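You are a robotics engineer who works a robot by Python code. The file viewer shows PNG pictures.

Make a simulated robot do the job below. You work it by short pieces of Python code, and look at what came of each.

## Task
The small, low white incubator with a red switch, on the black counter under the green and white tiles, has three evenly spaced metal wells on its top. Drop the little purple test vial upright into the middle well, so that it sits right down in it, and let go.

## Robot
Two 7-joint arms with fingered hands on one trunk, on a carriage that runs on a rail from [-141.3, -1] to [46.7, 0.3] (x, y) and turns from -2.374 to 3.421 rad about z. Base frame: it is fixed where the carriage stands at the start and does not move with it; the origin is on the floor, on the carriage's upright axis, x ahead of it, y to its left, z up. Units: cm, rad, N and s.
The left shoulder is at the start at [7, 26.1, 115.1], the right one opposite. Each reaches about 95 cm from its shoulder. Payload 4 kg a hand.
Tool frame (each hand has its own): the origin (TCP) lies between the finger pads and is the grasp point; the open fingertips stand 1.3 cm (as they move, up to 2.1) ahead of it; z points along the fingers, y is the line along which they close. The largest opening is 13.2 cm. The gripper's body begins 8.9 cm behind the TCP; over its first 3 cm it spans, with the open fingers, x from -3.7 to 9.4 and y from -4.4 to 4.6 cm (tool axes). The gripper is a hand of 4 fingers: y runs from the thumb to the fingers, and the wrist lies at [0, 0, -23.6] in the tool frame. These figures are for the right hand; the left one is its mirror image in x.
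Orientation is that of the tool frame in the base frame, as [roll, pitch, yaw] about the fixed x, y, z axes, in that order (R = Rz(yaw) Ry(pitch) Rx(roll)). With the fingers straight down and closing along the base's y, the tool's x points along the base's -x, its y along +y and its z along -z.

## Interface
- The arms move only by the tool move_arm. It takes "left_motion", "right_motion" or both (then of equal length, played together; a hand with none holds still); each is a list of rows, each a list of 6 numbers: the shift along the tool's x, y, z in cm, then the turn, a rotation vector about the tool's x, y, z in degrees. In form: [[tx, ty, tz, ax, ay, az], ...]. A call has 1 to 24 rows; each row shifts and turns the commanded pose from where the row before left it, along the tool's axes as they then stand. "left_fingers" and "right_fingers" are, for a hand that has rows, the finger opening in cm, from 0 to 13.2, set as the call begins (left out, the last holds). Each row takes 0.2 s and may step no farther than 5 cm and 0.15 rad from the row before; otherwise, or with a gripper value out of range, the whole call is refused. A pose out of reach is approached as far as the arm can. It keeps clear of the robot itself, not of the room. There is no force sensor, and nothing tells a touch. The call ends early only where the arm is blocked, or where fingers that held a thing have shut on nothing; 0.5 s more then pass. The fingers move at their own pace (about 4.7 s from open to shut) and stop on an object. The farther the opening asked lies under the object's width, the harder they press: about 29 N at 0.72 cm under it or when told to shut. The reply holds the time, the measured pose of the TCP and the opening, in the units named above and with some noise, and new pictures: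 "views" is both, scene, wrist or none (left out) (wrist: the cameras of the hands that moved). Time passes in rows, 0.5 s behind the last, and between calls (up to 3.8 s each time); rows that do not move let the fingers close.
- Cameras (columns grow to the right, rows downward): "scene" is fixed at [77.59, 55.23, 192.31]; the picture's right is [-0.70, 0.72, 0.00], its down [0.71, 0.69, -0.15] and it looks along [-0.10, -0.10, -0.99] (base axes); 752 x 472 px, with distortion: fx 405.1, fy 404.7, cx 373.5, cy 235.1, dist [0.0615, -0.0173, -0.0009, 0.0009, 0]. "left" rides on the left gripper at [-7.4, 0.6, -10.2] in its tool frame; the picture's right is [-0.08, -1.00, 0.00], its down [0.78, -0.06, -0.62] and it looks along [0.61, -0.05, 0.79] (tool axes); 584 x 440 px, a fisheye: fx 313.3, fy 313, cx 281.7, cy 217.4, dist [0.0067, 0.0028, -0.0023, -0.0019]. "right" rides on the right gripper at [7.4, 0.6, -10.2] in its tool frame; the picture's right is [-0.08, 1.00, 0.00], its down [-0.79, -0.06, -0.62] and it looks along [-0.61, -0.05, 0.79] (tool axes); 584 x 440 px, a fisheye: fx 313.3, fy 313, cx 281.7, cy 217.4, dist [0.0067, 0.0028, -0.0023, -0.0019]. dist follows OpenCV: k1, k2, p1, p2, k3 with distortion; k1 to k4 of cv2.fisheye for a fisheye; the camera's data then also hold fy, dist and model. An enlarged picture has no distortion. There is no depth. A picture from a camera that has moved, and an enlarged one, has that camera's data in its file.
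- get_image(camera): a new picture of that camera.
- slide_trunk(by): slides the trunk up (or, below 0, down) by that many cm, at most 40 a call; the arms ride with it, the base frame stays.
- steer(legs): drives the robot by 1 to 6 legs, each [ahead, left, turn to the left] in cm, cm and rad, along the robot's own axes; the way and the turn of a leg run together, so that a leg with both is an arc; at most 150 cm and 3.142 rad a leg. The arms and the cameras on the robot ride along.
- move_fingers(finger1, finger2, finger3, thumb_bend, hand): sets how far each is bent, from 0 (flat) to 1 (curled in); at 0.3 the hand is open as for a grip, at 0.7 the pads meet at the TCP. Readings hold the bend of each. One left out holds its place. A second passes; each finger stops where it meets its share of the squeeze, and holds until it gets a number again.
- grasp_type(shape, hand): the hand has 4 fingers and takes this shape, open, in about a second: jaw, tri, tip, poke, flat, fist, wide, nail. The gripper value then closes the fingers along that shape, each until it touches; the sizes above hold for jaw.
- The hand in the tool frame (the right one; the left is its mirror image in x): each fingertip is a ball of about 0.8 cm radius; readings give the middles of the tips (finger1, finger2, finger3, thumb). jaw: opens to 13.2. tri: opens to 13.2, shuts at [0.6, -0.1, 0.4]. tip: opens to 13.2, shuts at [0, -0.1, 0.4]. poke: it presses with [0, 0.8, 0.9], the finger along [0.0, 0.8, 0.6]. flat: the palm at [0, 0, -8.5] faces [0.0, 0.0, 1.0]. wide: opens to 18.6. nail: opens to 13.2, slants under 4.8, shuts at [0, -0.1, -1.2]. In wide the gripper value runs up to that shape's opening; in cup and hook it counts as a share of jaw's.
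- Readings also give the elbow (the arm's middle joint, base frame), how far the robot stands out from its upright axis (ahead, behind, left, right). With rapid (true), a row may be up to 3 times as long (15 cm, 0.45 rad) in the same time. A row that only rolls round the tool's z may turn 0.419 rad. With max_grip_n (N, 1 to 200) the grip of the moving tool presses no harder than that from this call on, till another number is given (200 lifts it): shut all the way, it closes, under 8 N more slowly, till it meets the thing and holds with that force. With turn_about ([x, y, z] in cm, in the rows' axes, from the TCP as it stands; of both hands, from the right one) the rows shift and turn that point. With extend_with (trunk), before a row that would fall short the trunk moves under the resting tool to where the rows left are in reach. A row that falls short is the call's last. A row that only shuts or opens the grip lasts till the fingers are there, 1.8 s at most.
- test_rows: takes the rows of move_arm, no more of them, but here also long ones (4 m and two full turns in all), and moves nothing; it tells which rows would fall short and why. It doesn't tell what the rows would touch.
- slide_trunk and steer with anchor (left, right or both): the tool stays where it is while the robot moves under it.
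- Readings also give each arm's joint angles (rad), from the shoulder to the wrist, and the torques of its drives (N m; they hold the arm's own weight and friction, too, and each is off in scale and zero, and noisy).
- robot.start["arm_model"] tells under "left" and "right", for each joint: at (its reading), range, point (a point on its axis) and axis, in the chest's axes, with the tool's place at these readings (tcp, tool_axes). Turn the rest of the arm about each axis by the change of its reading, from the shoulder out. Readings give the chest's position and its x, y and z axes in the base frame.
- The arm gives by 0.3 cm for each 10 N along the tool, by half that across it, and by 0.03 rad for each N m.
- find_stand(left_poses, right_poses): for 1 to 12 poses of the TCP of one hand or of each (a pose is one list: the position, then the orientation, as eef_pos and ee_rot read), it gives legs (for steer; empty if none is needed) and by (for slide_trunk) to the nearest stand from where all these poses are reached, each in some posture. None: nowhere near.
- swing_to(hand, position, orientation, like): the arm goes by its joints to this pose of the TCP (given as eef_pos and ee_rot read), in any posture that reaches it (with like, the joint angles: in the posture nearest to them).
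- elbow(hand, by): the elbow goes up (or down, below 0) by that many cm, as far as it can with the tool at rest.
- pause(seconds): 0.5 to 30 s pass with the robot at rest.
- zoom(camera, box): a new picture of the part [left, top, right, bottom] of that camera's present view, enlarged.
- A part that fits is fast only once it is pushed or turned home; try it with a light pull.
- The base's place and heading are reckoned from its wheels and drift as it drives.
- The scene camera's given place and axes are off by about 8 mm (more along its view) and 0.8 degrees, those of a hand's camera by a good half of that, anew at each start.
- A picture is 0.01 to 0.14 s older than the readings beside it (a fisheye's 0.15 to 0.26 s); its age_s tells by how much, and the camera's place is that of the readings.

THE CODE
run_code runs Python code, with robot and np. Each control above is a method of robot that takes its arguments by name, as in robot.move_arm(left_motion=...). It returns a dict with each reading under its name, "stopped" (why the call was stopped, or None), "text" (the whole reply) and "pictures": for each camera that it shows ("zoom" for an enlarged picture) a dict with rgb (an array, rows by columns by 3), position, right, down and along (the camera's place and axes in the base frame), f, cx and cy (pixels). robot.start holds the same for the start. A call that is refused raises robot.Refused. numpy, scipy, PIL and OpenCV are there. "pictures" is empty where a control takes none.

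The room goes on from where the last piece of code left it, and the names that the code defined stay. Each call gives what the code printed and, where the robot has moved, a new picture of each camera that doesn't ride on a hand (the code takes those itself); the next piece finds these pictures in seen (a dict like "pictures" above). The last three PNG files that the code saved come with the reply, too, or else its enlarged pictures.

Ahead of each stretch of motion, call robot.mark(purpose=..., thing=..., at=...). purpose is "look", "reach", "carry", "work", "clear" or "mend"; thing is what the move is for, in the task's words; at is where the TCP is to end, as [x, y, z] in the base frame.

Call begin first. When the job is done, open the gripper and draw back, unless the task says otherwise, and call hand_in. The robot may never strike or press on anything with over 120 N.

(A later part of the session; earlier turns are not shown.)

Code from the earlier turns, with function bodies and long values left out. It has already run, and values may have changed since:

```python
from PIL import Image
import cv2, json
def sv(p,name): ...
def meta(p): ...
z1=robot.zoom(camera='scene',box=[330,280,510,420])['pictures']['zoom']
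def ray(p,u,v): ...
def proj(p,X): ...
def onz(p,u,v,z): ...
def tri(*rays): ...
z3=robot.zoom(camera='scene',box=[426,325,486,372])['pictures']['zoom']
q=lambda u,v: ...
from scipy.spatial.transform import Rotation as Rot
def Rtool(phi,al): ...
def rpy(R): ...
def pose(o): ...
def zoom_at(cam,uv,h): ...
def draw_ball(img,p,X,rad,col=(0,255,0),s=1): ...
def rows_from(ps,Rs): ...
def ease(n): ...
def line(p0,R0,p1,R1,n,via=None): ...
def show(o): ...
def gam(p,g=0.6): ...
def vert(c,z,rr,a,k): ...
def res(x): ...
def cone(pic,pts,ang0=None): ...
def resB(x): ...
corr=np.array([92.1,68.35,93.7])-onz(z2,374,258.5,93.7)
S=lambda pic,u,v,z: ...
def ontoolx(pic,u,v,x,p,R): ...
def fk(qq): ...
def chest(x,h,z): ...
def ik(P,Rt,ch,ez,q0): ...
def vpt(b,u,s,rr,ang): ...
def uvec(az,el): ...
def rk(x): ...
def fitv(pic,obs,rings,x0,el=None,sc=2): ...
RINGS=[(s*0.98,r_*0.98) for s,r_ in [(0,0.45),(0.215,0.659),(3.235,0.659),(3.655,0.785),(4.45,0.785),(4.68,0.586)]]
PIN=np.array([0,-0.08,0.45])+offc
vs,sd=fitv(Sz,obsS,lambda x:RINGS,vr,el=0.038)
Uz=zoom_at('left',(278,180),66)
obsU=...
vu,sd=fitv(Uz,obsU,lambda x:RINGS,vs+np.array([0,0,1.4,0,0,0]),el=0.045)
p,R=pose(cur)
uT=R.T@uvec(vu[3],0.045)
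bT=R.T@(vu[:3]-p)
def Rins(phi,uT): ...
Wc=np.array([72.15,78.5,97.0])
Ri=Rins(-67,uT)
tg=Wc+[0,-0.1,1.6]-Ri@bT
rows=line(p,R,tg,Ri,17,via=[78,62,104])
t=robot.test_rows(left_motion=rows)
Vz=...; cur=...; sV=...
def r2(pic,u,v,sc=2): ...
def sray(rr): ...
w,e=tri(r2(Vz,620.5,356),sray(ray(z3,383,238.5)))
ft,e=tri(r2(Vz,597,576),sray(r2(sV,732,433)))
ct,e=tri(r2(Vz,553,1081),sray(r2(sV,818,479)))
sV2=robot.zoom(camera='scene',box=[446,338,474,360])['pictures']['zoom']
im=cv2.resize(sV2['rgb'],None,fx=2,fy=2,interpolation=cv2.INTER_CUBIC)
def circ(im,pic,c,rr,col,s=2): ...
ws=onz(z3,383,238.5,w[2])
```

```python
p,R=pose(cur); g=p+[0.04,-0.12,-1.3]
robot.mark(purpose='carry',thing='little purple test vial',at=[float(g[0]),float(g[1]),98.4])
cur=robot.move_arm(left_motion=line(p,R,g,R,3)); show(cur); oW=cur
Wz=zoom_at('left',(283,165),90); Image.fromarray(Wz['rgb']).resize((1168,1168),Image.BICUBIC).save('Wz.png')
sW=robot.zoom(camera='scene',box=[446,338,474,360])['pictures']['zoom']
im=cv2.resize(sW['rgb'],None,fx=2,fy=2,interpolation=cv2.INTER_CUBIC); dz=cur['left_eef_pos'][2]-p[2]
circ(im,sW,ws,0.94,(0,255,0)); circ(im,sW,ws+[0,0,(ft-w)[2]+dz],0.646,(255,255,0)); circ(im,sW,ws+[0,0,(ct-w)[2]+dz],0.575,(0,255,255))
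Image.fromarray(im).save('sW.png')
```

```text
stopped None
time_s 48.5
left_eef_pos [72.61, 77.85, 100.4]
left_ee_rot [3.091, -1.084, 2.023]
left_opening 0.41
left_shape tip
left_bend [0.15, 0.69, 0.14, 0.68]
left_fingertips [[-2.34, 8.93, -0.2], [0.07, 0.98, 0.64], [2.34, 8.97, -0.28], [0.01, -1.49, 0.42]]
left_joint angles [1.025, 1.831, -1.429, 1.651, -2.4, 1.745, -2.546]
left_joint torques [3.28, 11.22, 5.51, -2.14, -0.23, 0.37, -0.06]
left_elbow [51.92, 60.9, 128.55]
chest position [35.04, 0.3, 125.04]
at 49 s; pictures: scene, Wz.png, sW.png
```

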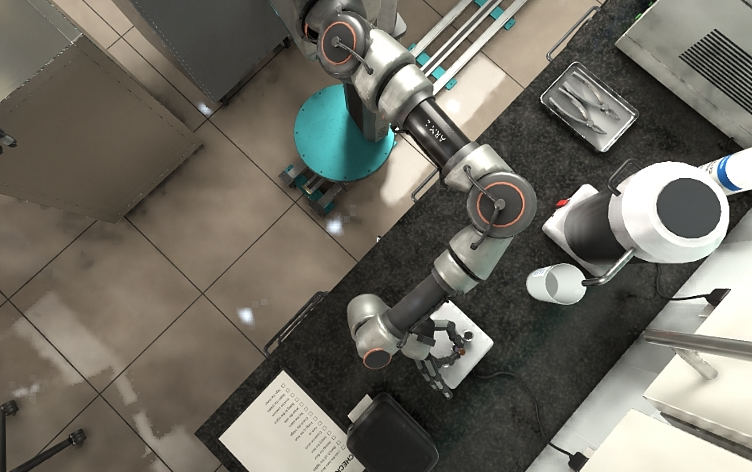

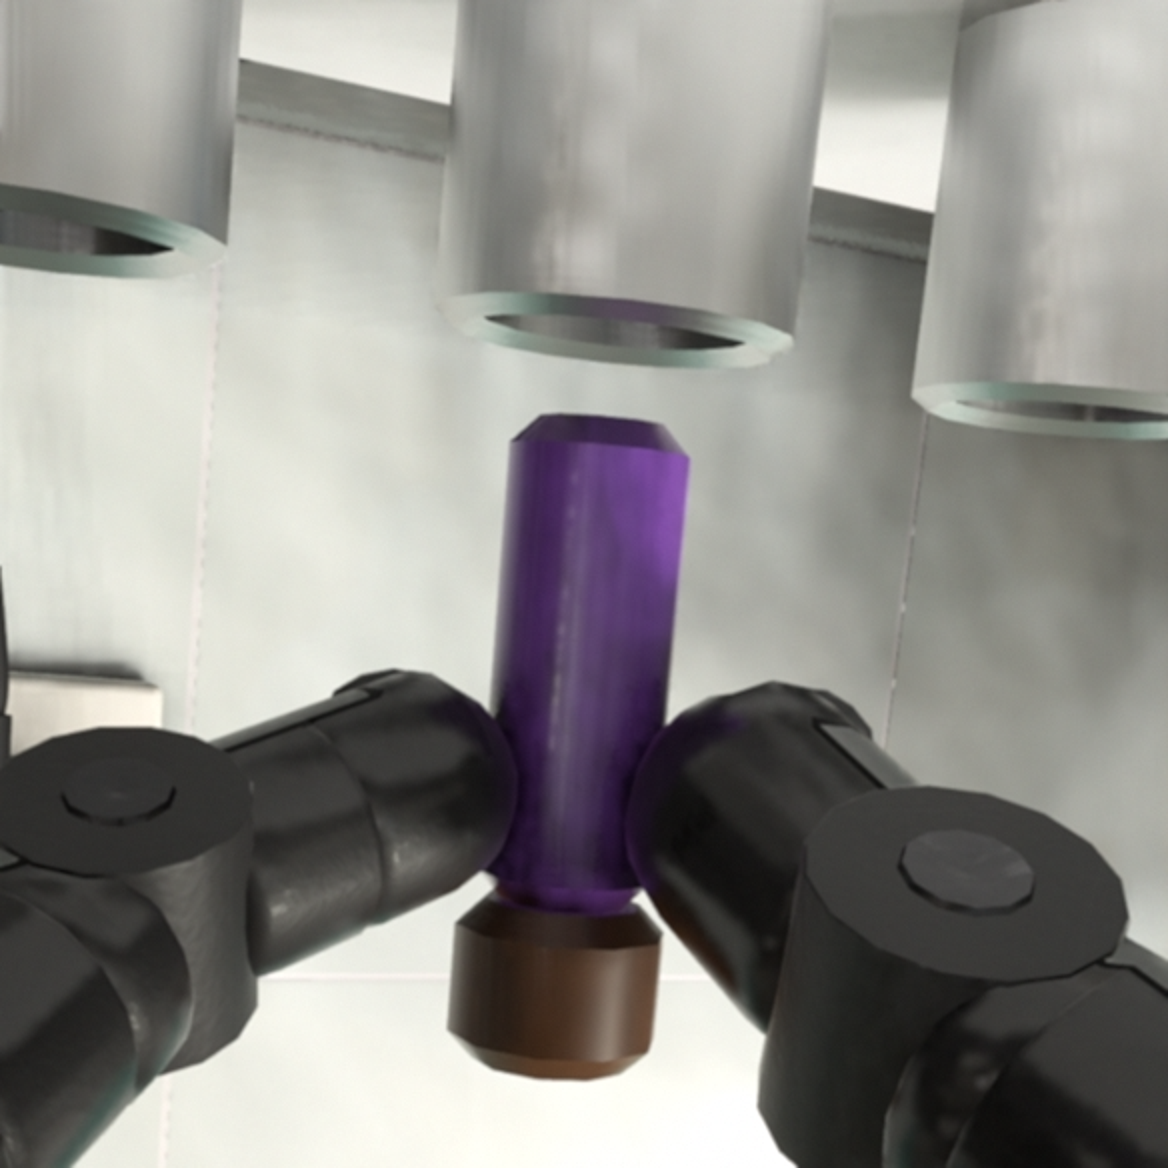

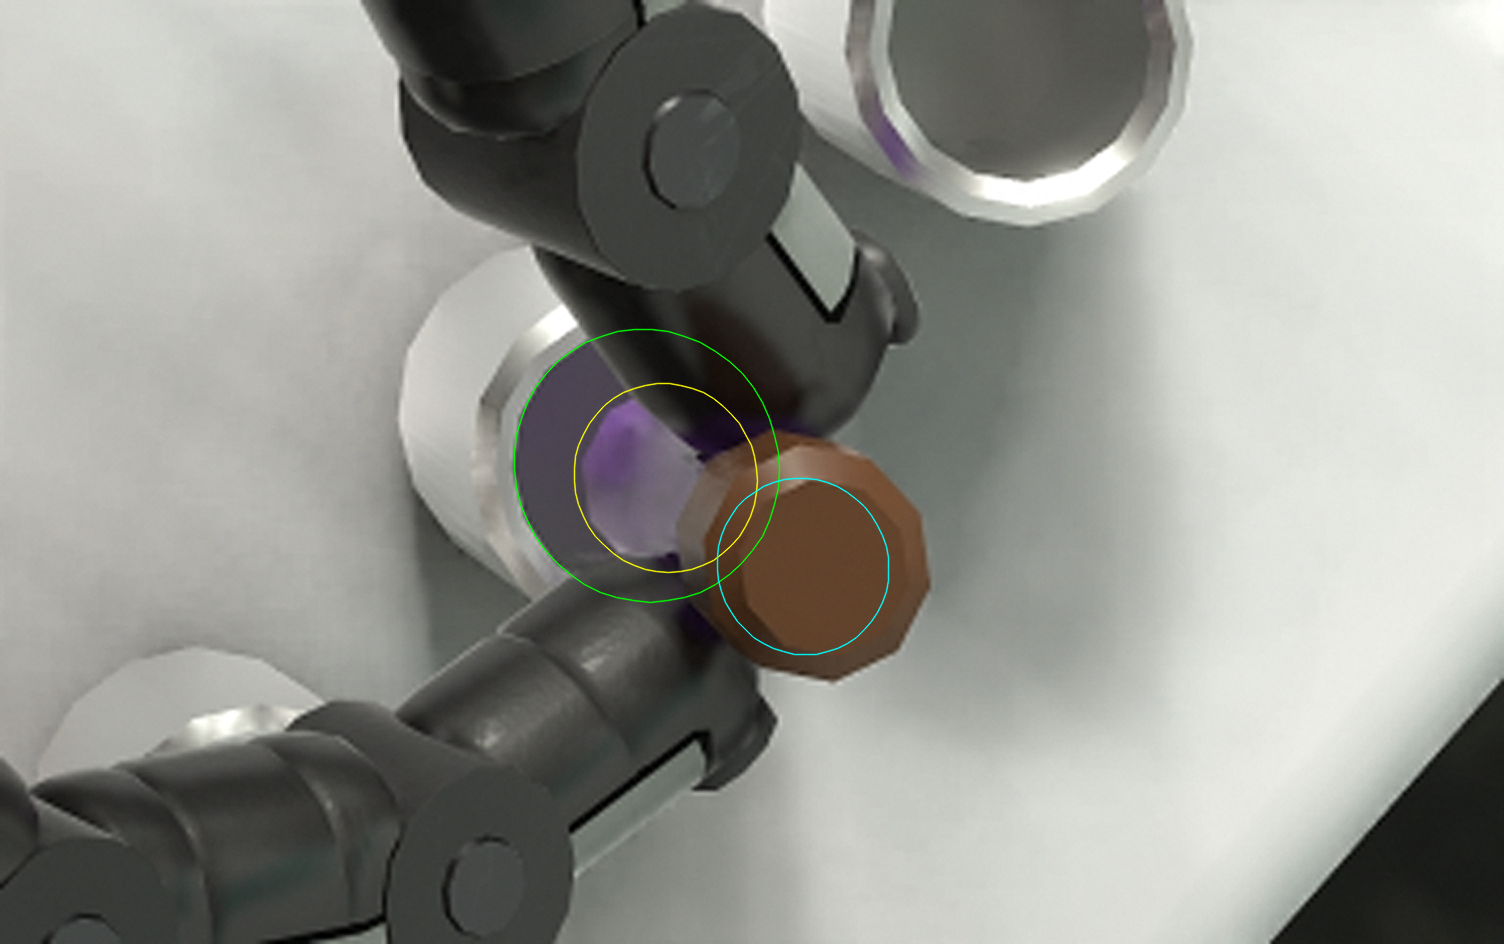

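```python
p,R=pose(cur); g=p+[0.04,-0.06,-2.15]
robot.mark(purpose='carry',thing='little purple test vial',at=[float(x) for x in g])
cur=robot.move_arm(left_motion=line(p,R,g,R,5)); show(cur); oX=cur
Xz=zoom_at('left',(283,165),90); Image.fromarray(Xz['rgb']).save('Xz.png')
sX=robot.zoom(camera='scene',box=[446,338,474,360])['pictures']['zoom']; sv(sX,'sX.png')
```

```text
stopped None
time_s 49.8
left_eef_pos [72.58, 77.66, 98.28]
left_ee_rot [3.091, -1.084, 2.023]
left_opening 0.41
left_shape tip
left_bend [0.15, 0.69, 0.14, 0.68]
left_fingertips [[-2.34, 8.93, -0.2], [0.07, 0.98, 0.64], [2.34, 8.97, -0.28], [0.01, -1.49, 0.42]]
left_joint angles [1.0, 1.799, -1.464, 1.627, -2.395, 1.712, -2.498]
left_joint torques [4.17, 11.69, 5.33, -2.19, -0.21, 0.38, -0.11]
left_elbow [53.12, 60.74, 128.11]
chest position [35.03, 0.29, 125.04]
at 50 s; pictures: scene, Xz.png, sX.png
```

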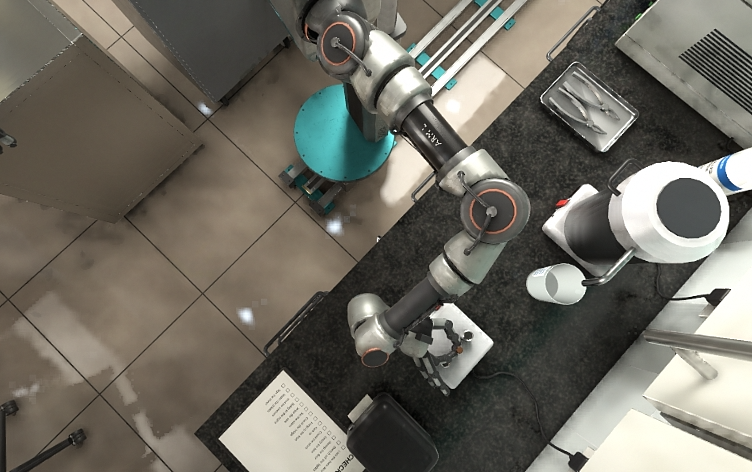

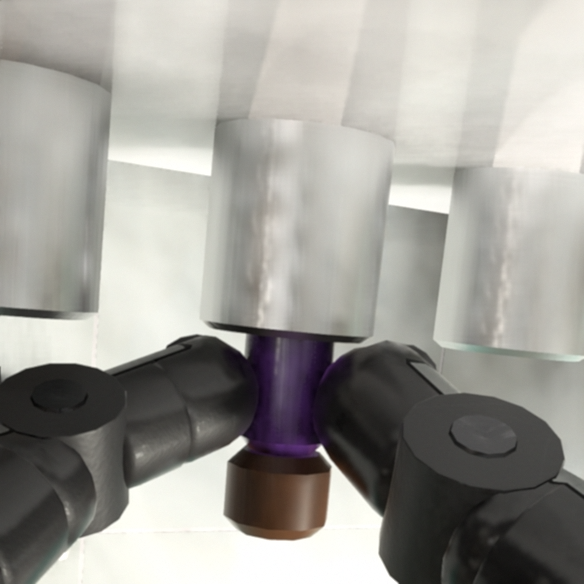

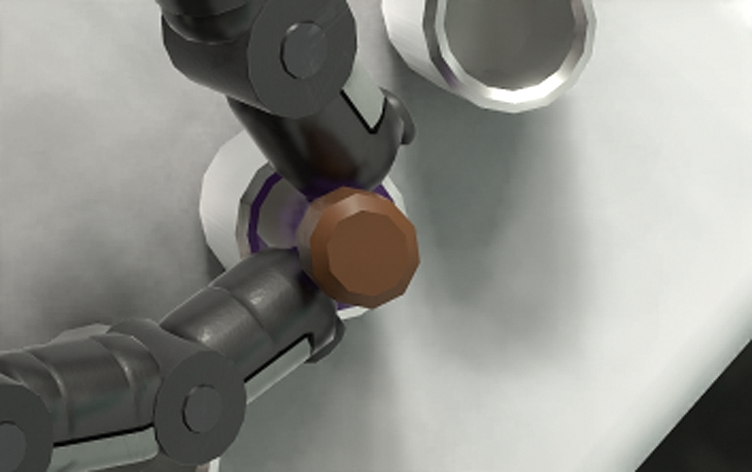

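```python
robot.mark(purpose='clear',thing='little purple test vial',at=[float(x) for x in cur['left_eef_pos']])
cur=robot.move_arm(left_motion=[[0]*6],left_fingers=3.4); show(cur); oY=cur
Yz=zoom_at('left',(283,165),90); Image.fromarray(Yz['rgb']).resize((1168,1168),Image.BICUBIC).save('Yz.png')
sY=robot.zoom(camera='scene',box=[440,333,478,363])['pictures']['zoom']; sv(sY,'sY.png')
```

```text
stopped None
time_s 51.2
left_eef_pos [72.6, 77.65, 98.29]
left_ee_rot [3.09, -1.083, 2.022]
left_opening 3.46
left_shape tip
left_bend [0.01, 0.6, 0.01, 0.6]
left_fingertips [[-2.3, 10.13, -1.21], [0.03, 2.43, 0.44], [2.35, 10.16, -1.23], [0.02, -2.71, 0.32]]
left_joint angles [1.0, 1.799, -1.464, 1.627, -2.393, 1.712, -2.499]
left_joint torques [4.39, 11.95, 5.42, -2.12, -0.27, 0.43, -0.08]
left_elbow [53.12, 60.74, 128.11]
chest position [35.03, 0.29, 125.04]
at 51 s; pictures: scene, Yz.png, sY.png
```

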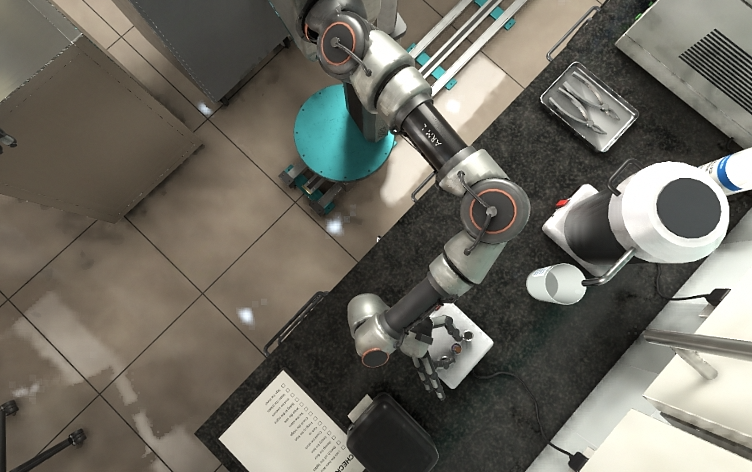

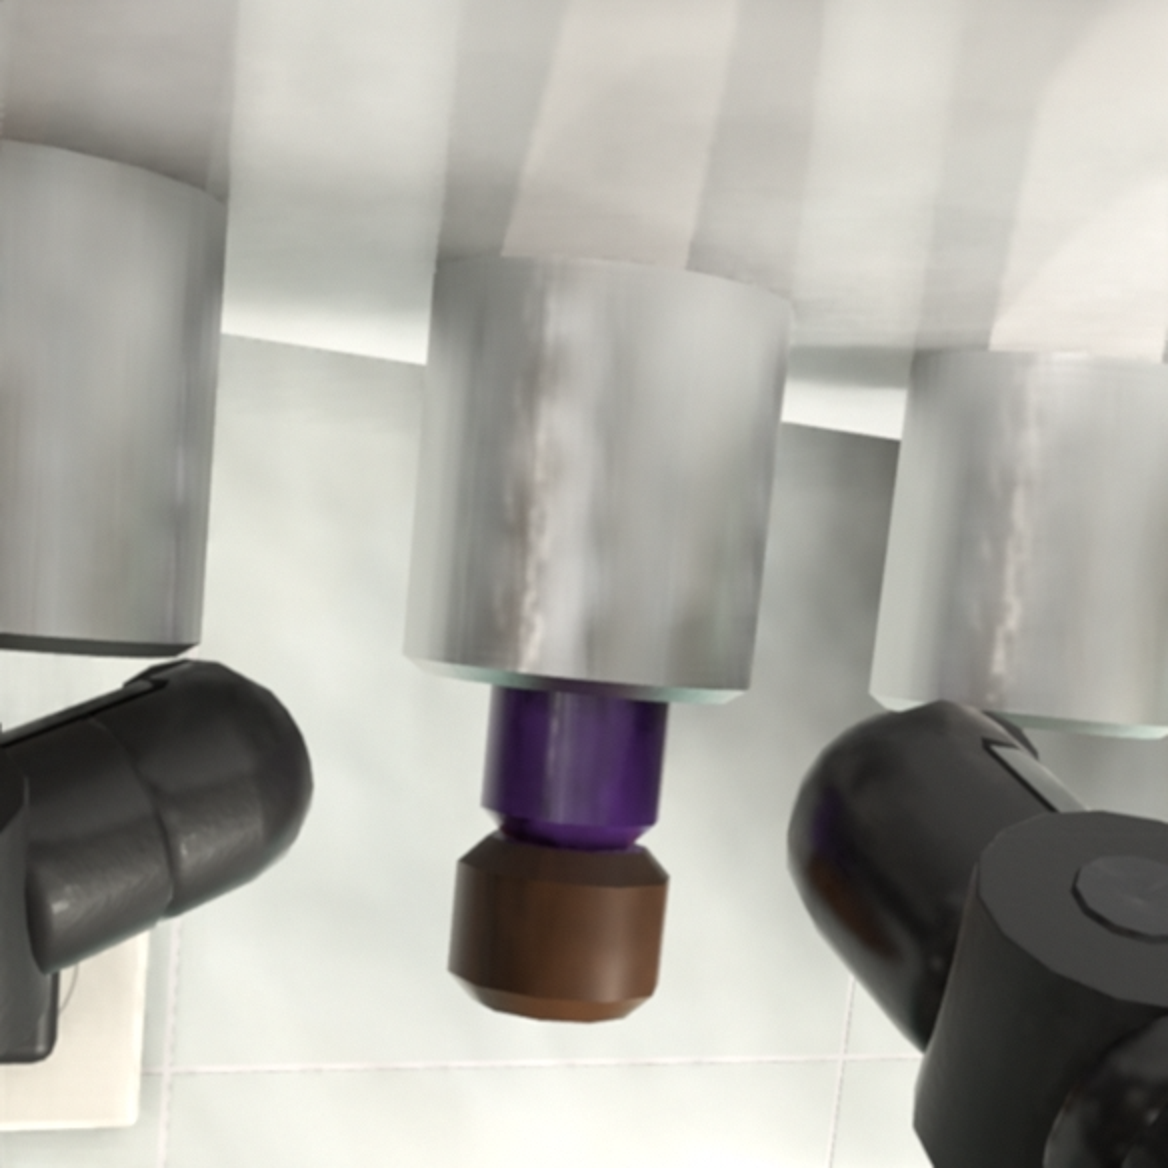

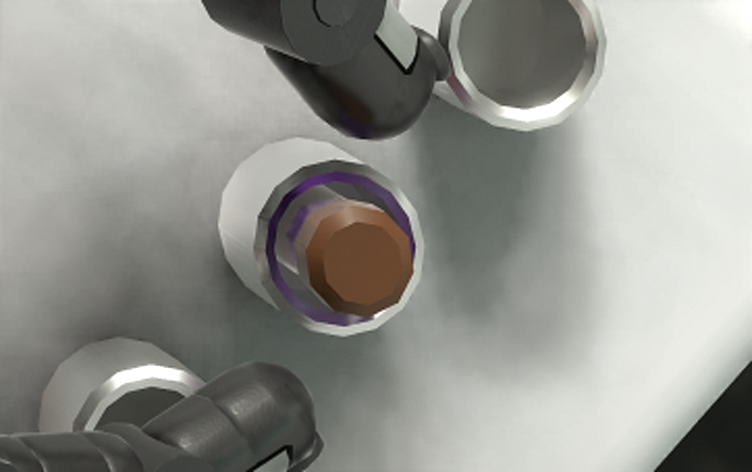

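```python
w2,e=tri(r2(Yz,575,686),sray(ray(z3,383,238.5))); c2,e2=tri(r2(Yz,552,1010),sray(ray(sY,364,262)));print(w2,c2,c2-w2,e,e2)
im=z3['rgb'].astype(float); im=np.clip((im-60)*2.6,0,255).astype(np.uint8); s_=6
im=cv2.resize(im,None,fx=s_,fy=s_,interpolation=cv2.INTER_CUBIC); im0=im.copy()
circ(im,z3,ws-[0,0,2.2],0.94,(0,255,0),s_); circ(im,z3,ws-[0,0,2.6],0.94,(255,0,0),s_); circ(im,z3,ws-[0,0,2.6],1.25,(0,0,255),s_)
cr=lambda a:a[160*s_:305*s_,300*s_:440*s_]
Image.fromarray(np.hstack([cr(im0),cr(im)])).save('floor.png')
```

```text
[72.177 78.437 96.885] [72.198 78.274 99.253] [ 0.02  -0.164  2.368] [np.float64(0.0896359881044194), np.float64(0.0896359881044175)] [np.float64(0.09161168080498847), np.float64(0.09161168080498737)]
at 51 s; pictures: floor.png
```

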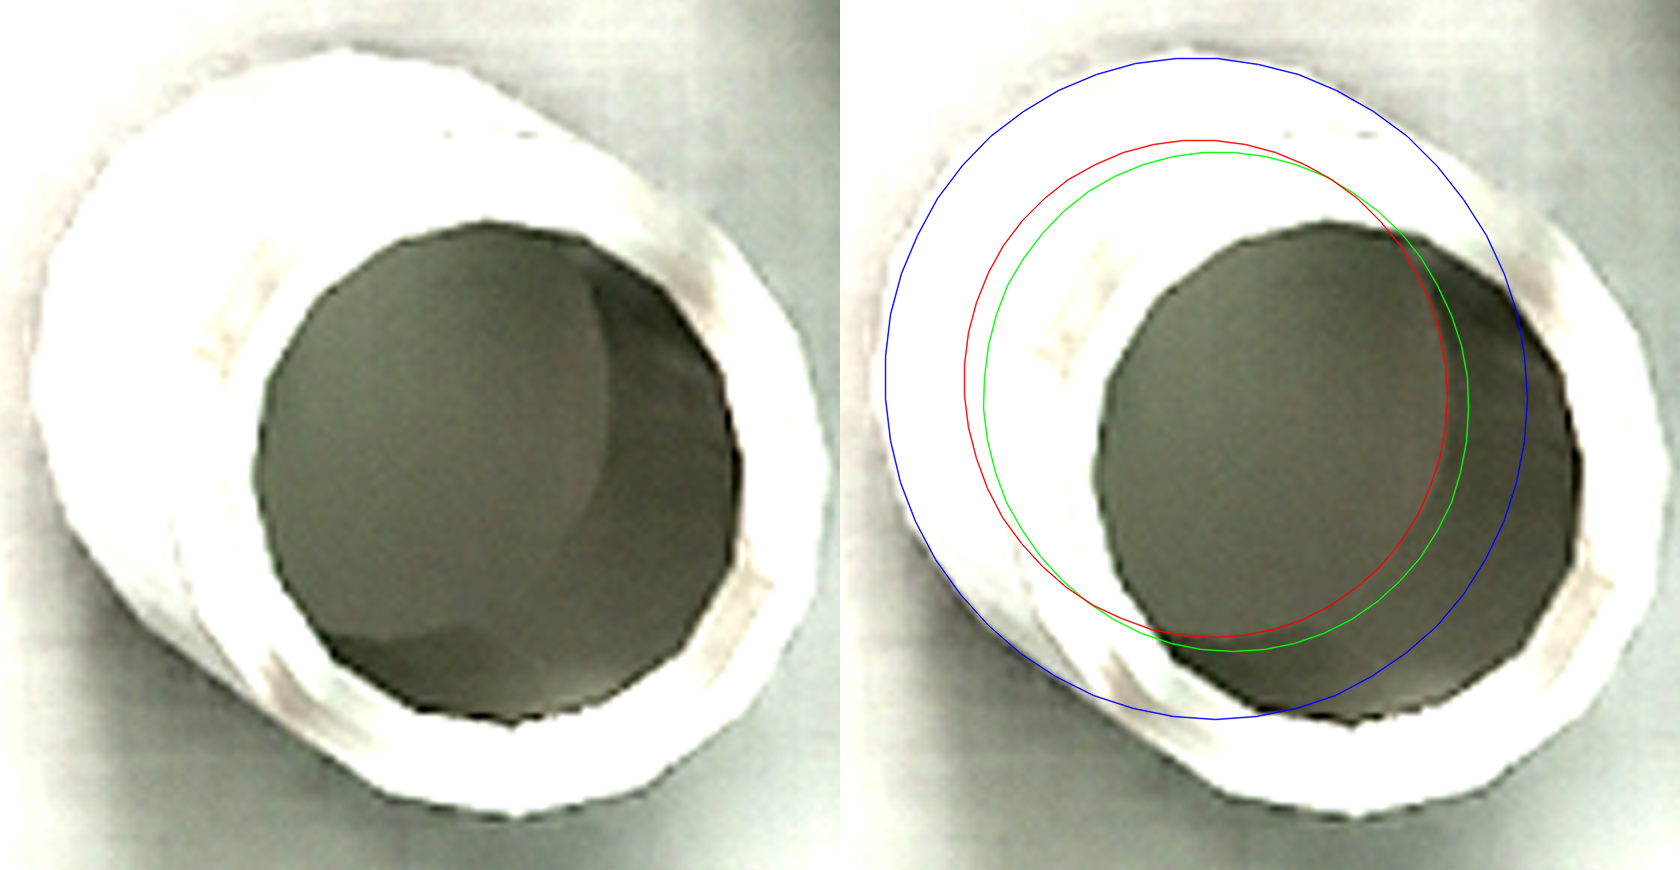

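```python
p,R=pose(cur); g=p+[3,-13,13]
rows=line(p,R,g,R,10,via=p+[1.0,-2.5,7]); t=robot.test_rows(left_motion=rows); print(t['text'])
if t['text'].startswith('every row'):
    robot.mark(purpose='clear',thing='little purple test vial',at=[float(x) for x in g])
    cur=robot.move_arm(left_motion=rows,left_fingers=8); show(cur)
zf=robot.zoom(camera='scene',box=[330,280,510,420])['pictures']['zoom']; Image.fromarray(np.vstack([z1['rgb'],zf['rgb']])).save('zf.png')
zg=robot.zoom(camera='scene',box=[426,325,486,372])['pictures']['zoom']; sv(zg,'zg.png')
Z=robot.get_image(camera='left')['pictures']['left']; Image.fromarray(Z['rgb']).resize((1168,880),Image.LANCZOS).save('Z.png')
```

```text
every row is in reach
left fingertips at the last pose, as now bent (base frame): [[85.8, 66.7, 110.0], [77.7, 66.0, 111.0], [84.9, 68.6, 114.0], [73.0, 63.8, 111.0]]
stopped None
time_s 53.7
left_eef_pos [75.64, 64.61, 111.29]
left_ee_rot [3.091, -1.088, 2.017]
left_opening 7.81
left_shape tip
left_bend [0.01, 0.46, 0.01, 0.47]
left_fingertips [[-2.31, 10.03, -1.1], [-0.03, 4.79, 0.48], [2.35, 10.16, -1.23], [0.03, -4.9, 0.4]]
left_joint angles [0.251, 1.93, -0.532, 1.902, -2.075, 2.012, -2.372]
left_joint torques [9.12, 17.38, 5.3, -2.55, 0.0, 0.58, -0.07]
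left_elbow [56.71, 57.94, 137.18]
chest position [34.93, 0.15, 125.11]
at 54 s; pictures: scene, zf.png, zg.png, Z.png
```

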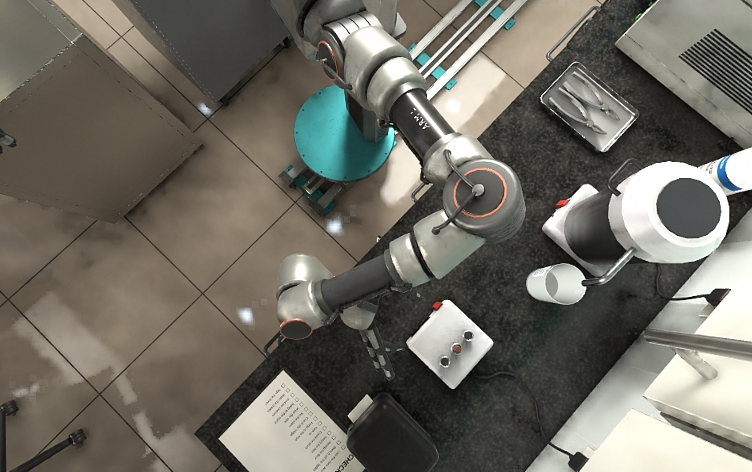

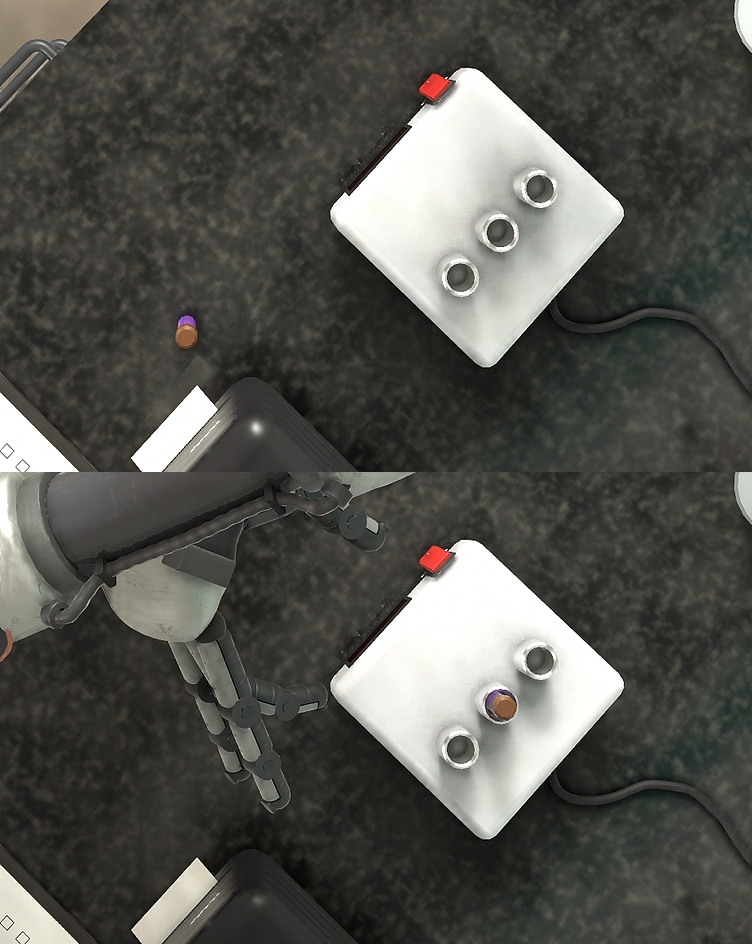

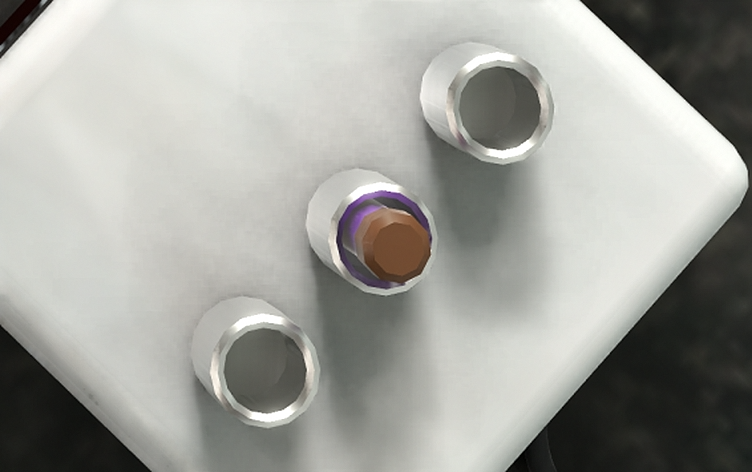

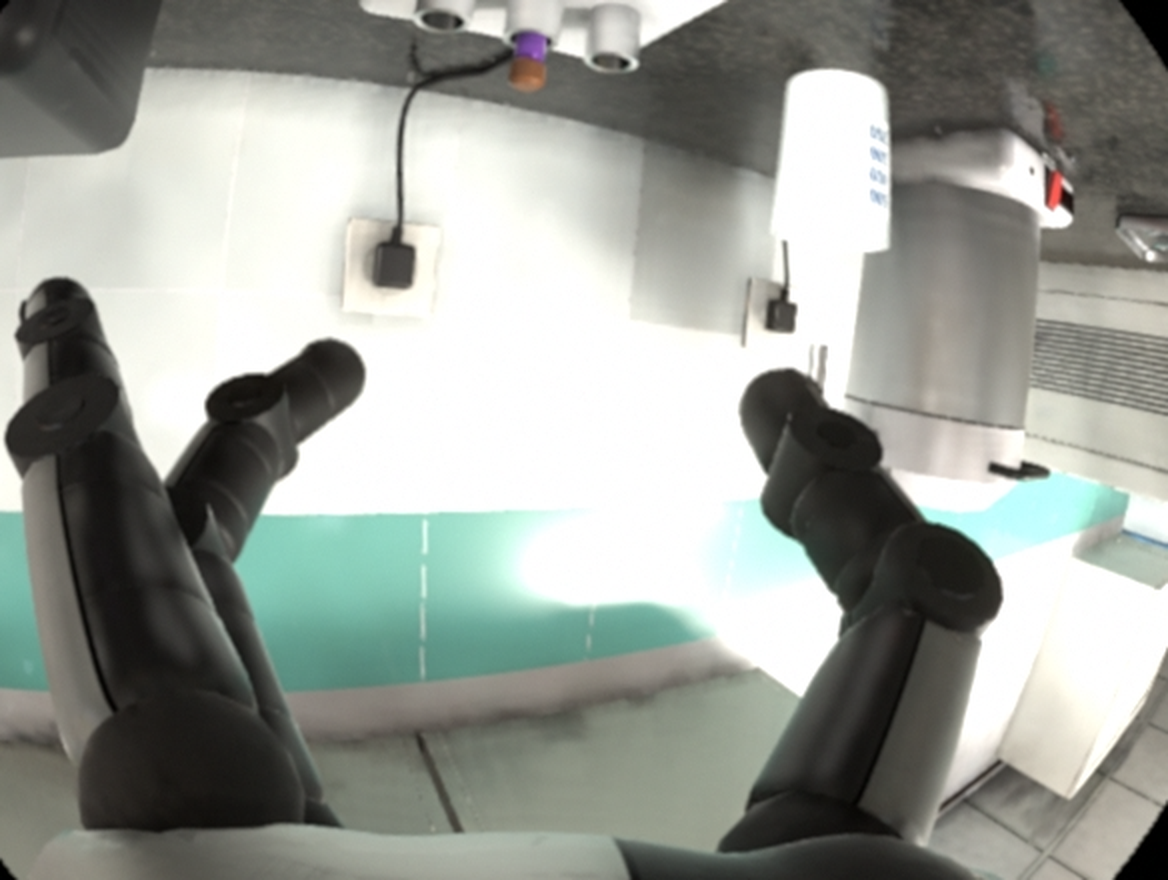

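Request:
hand_in()

```text
Handed in.
```

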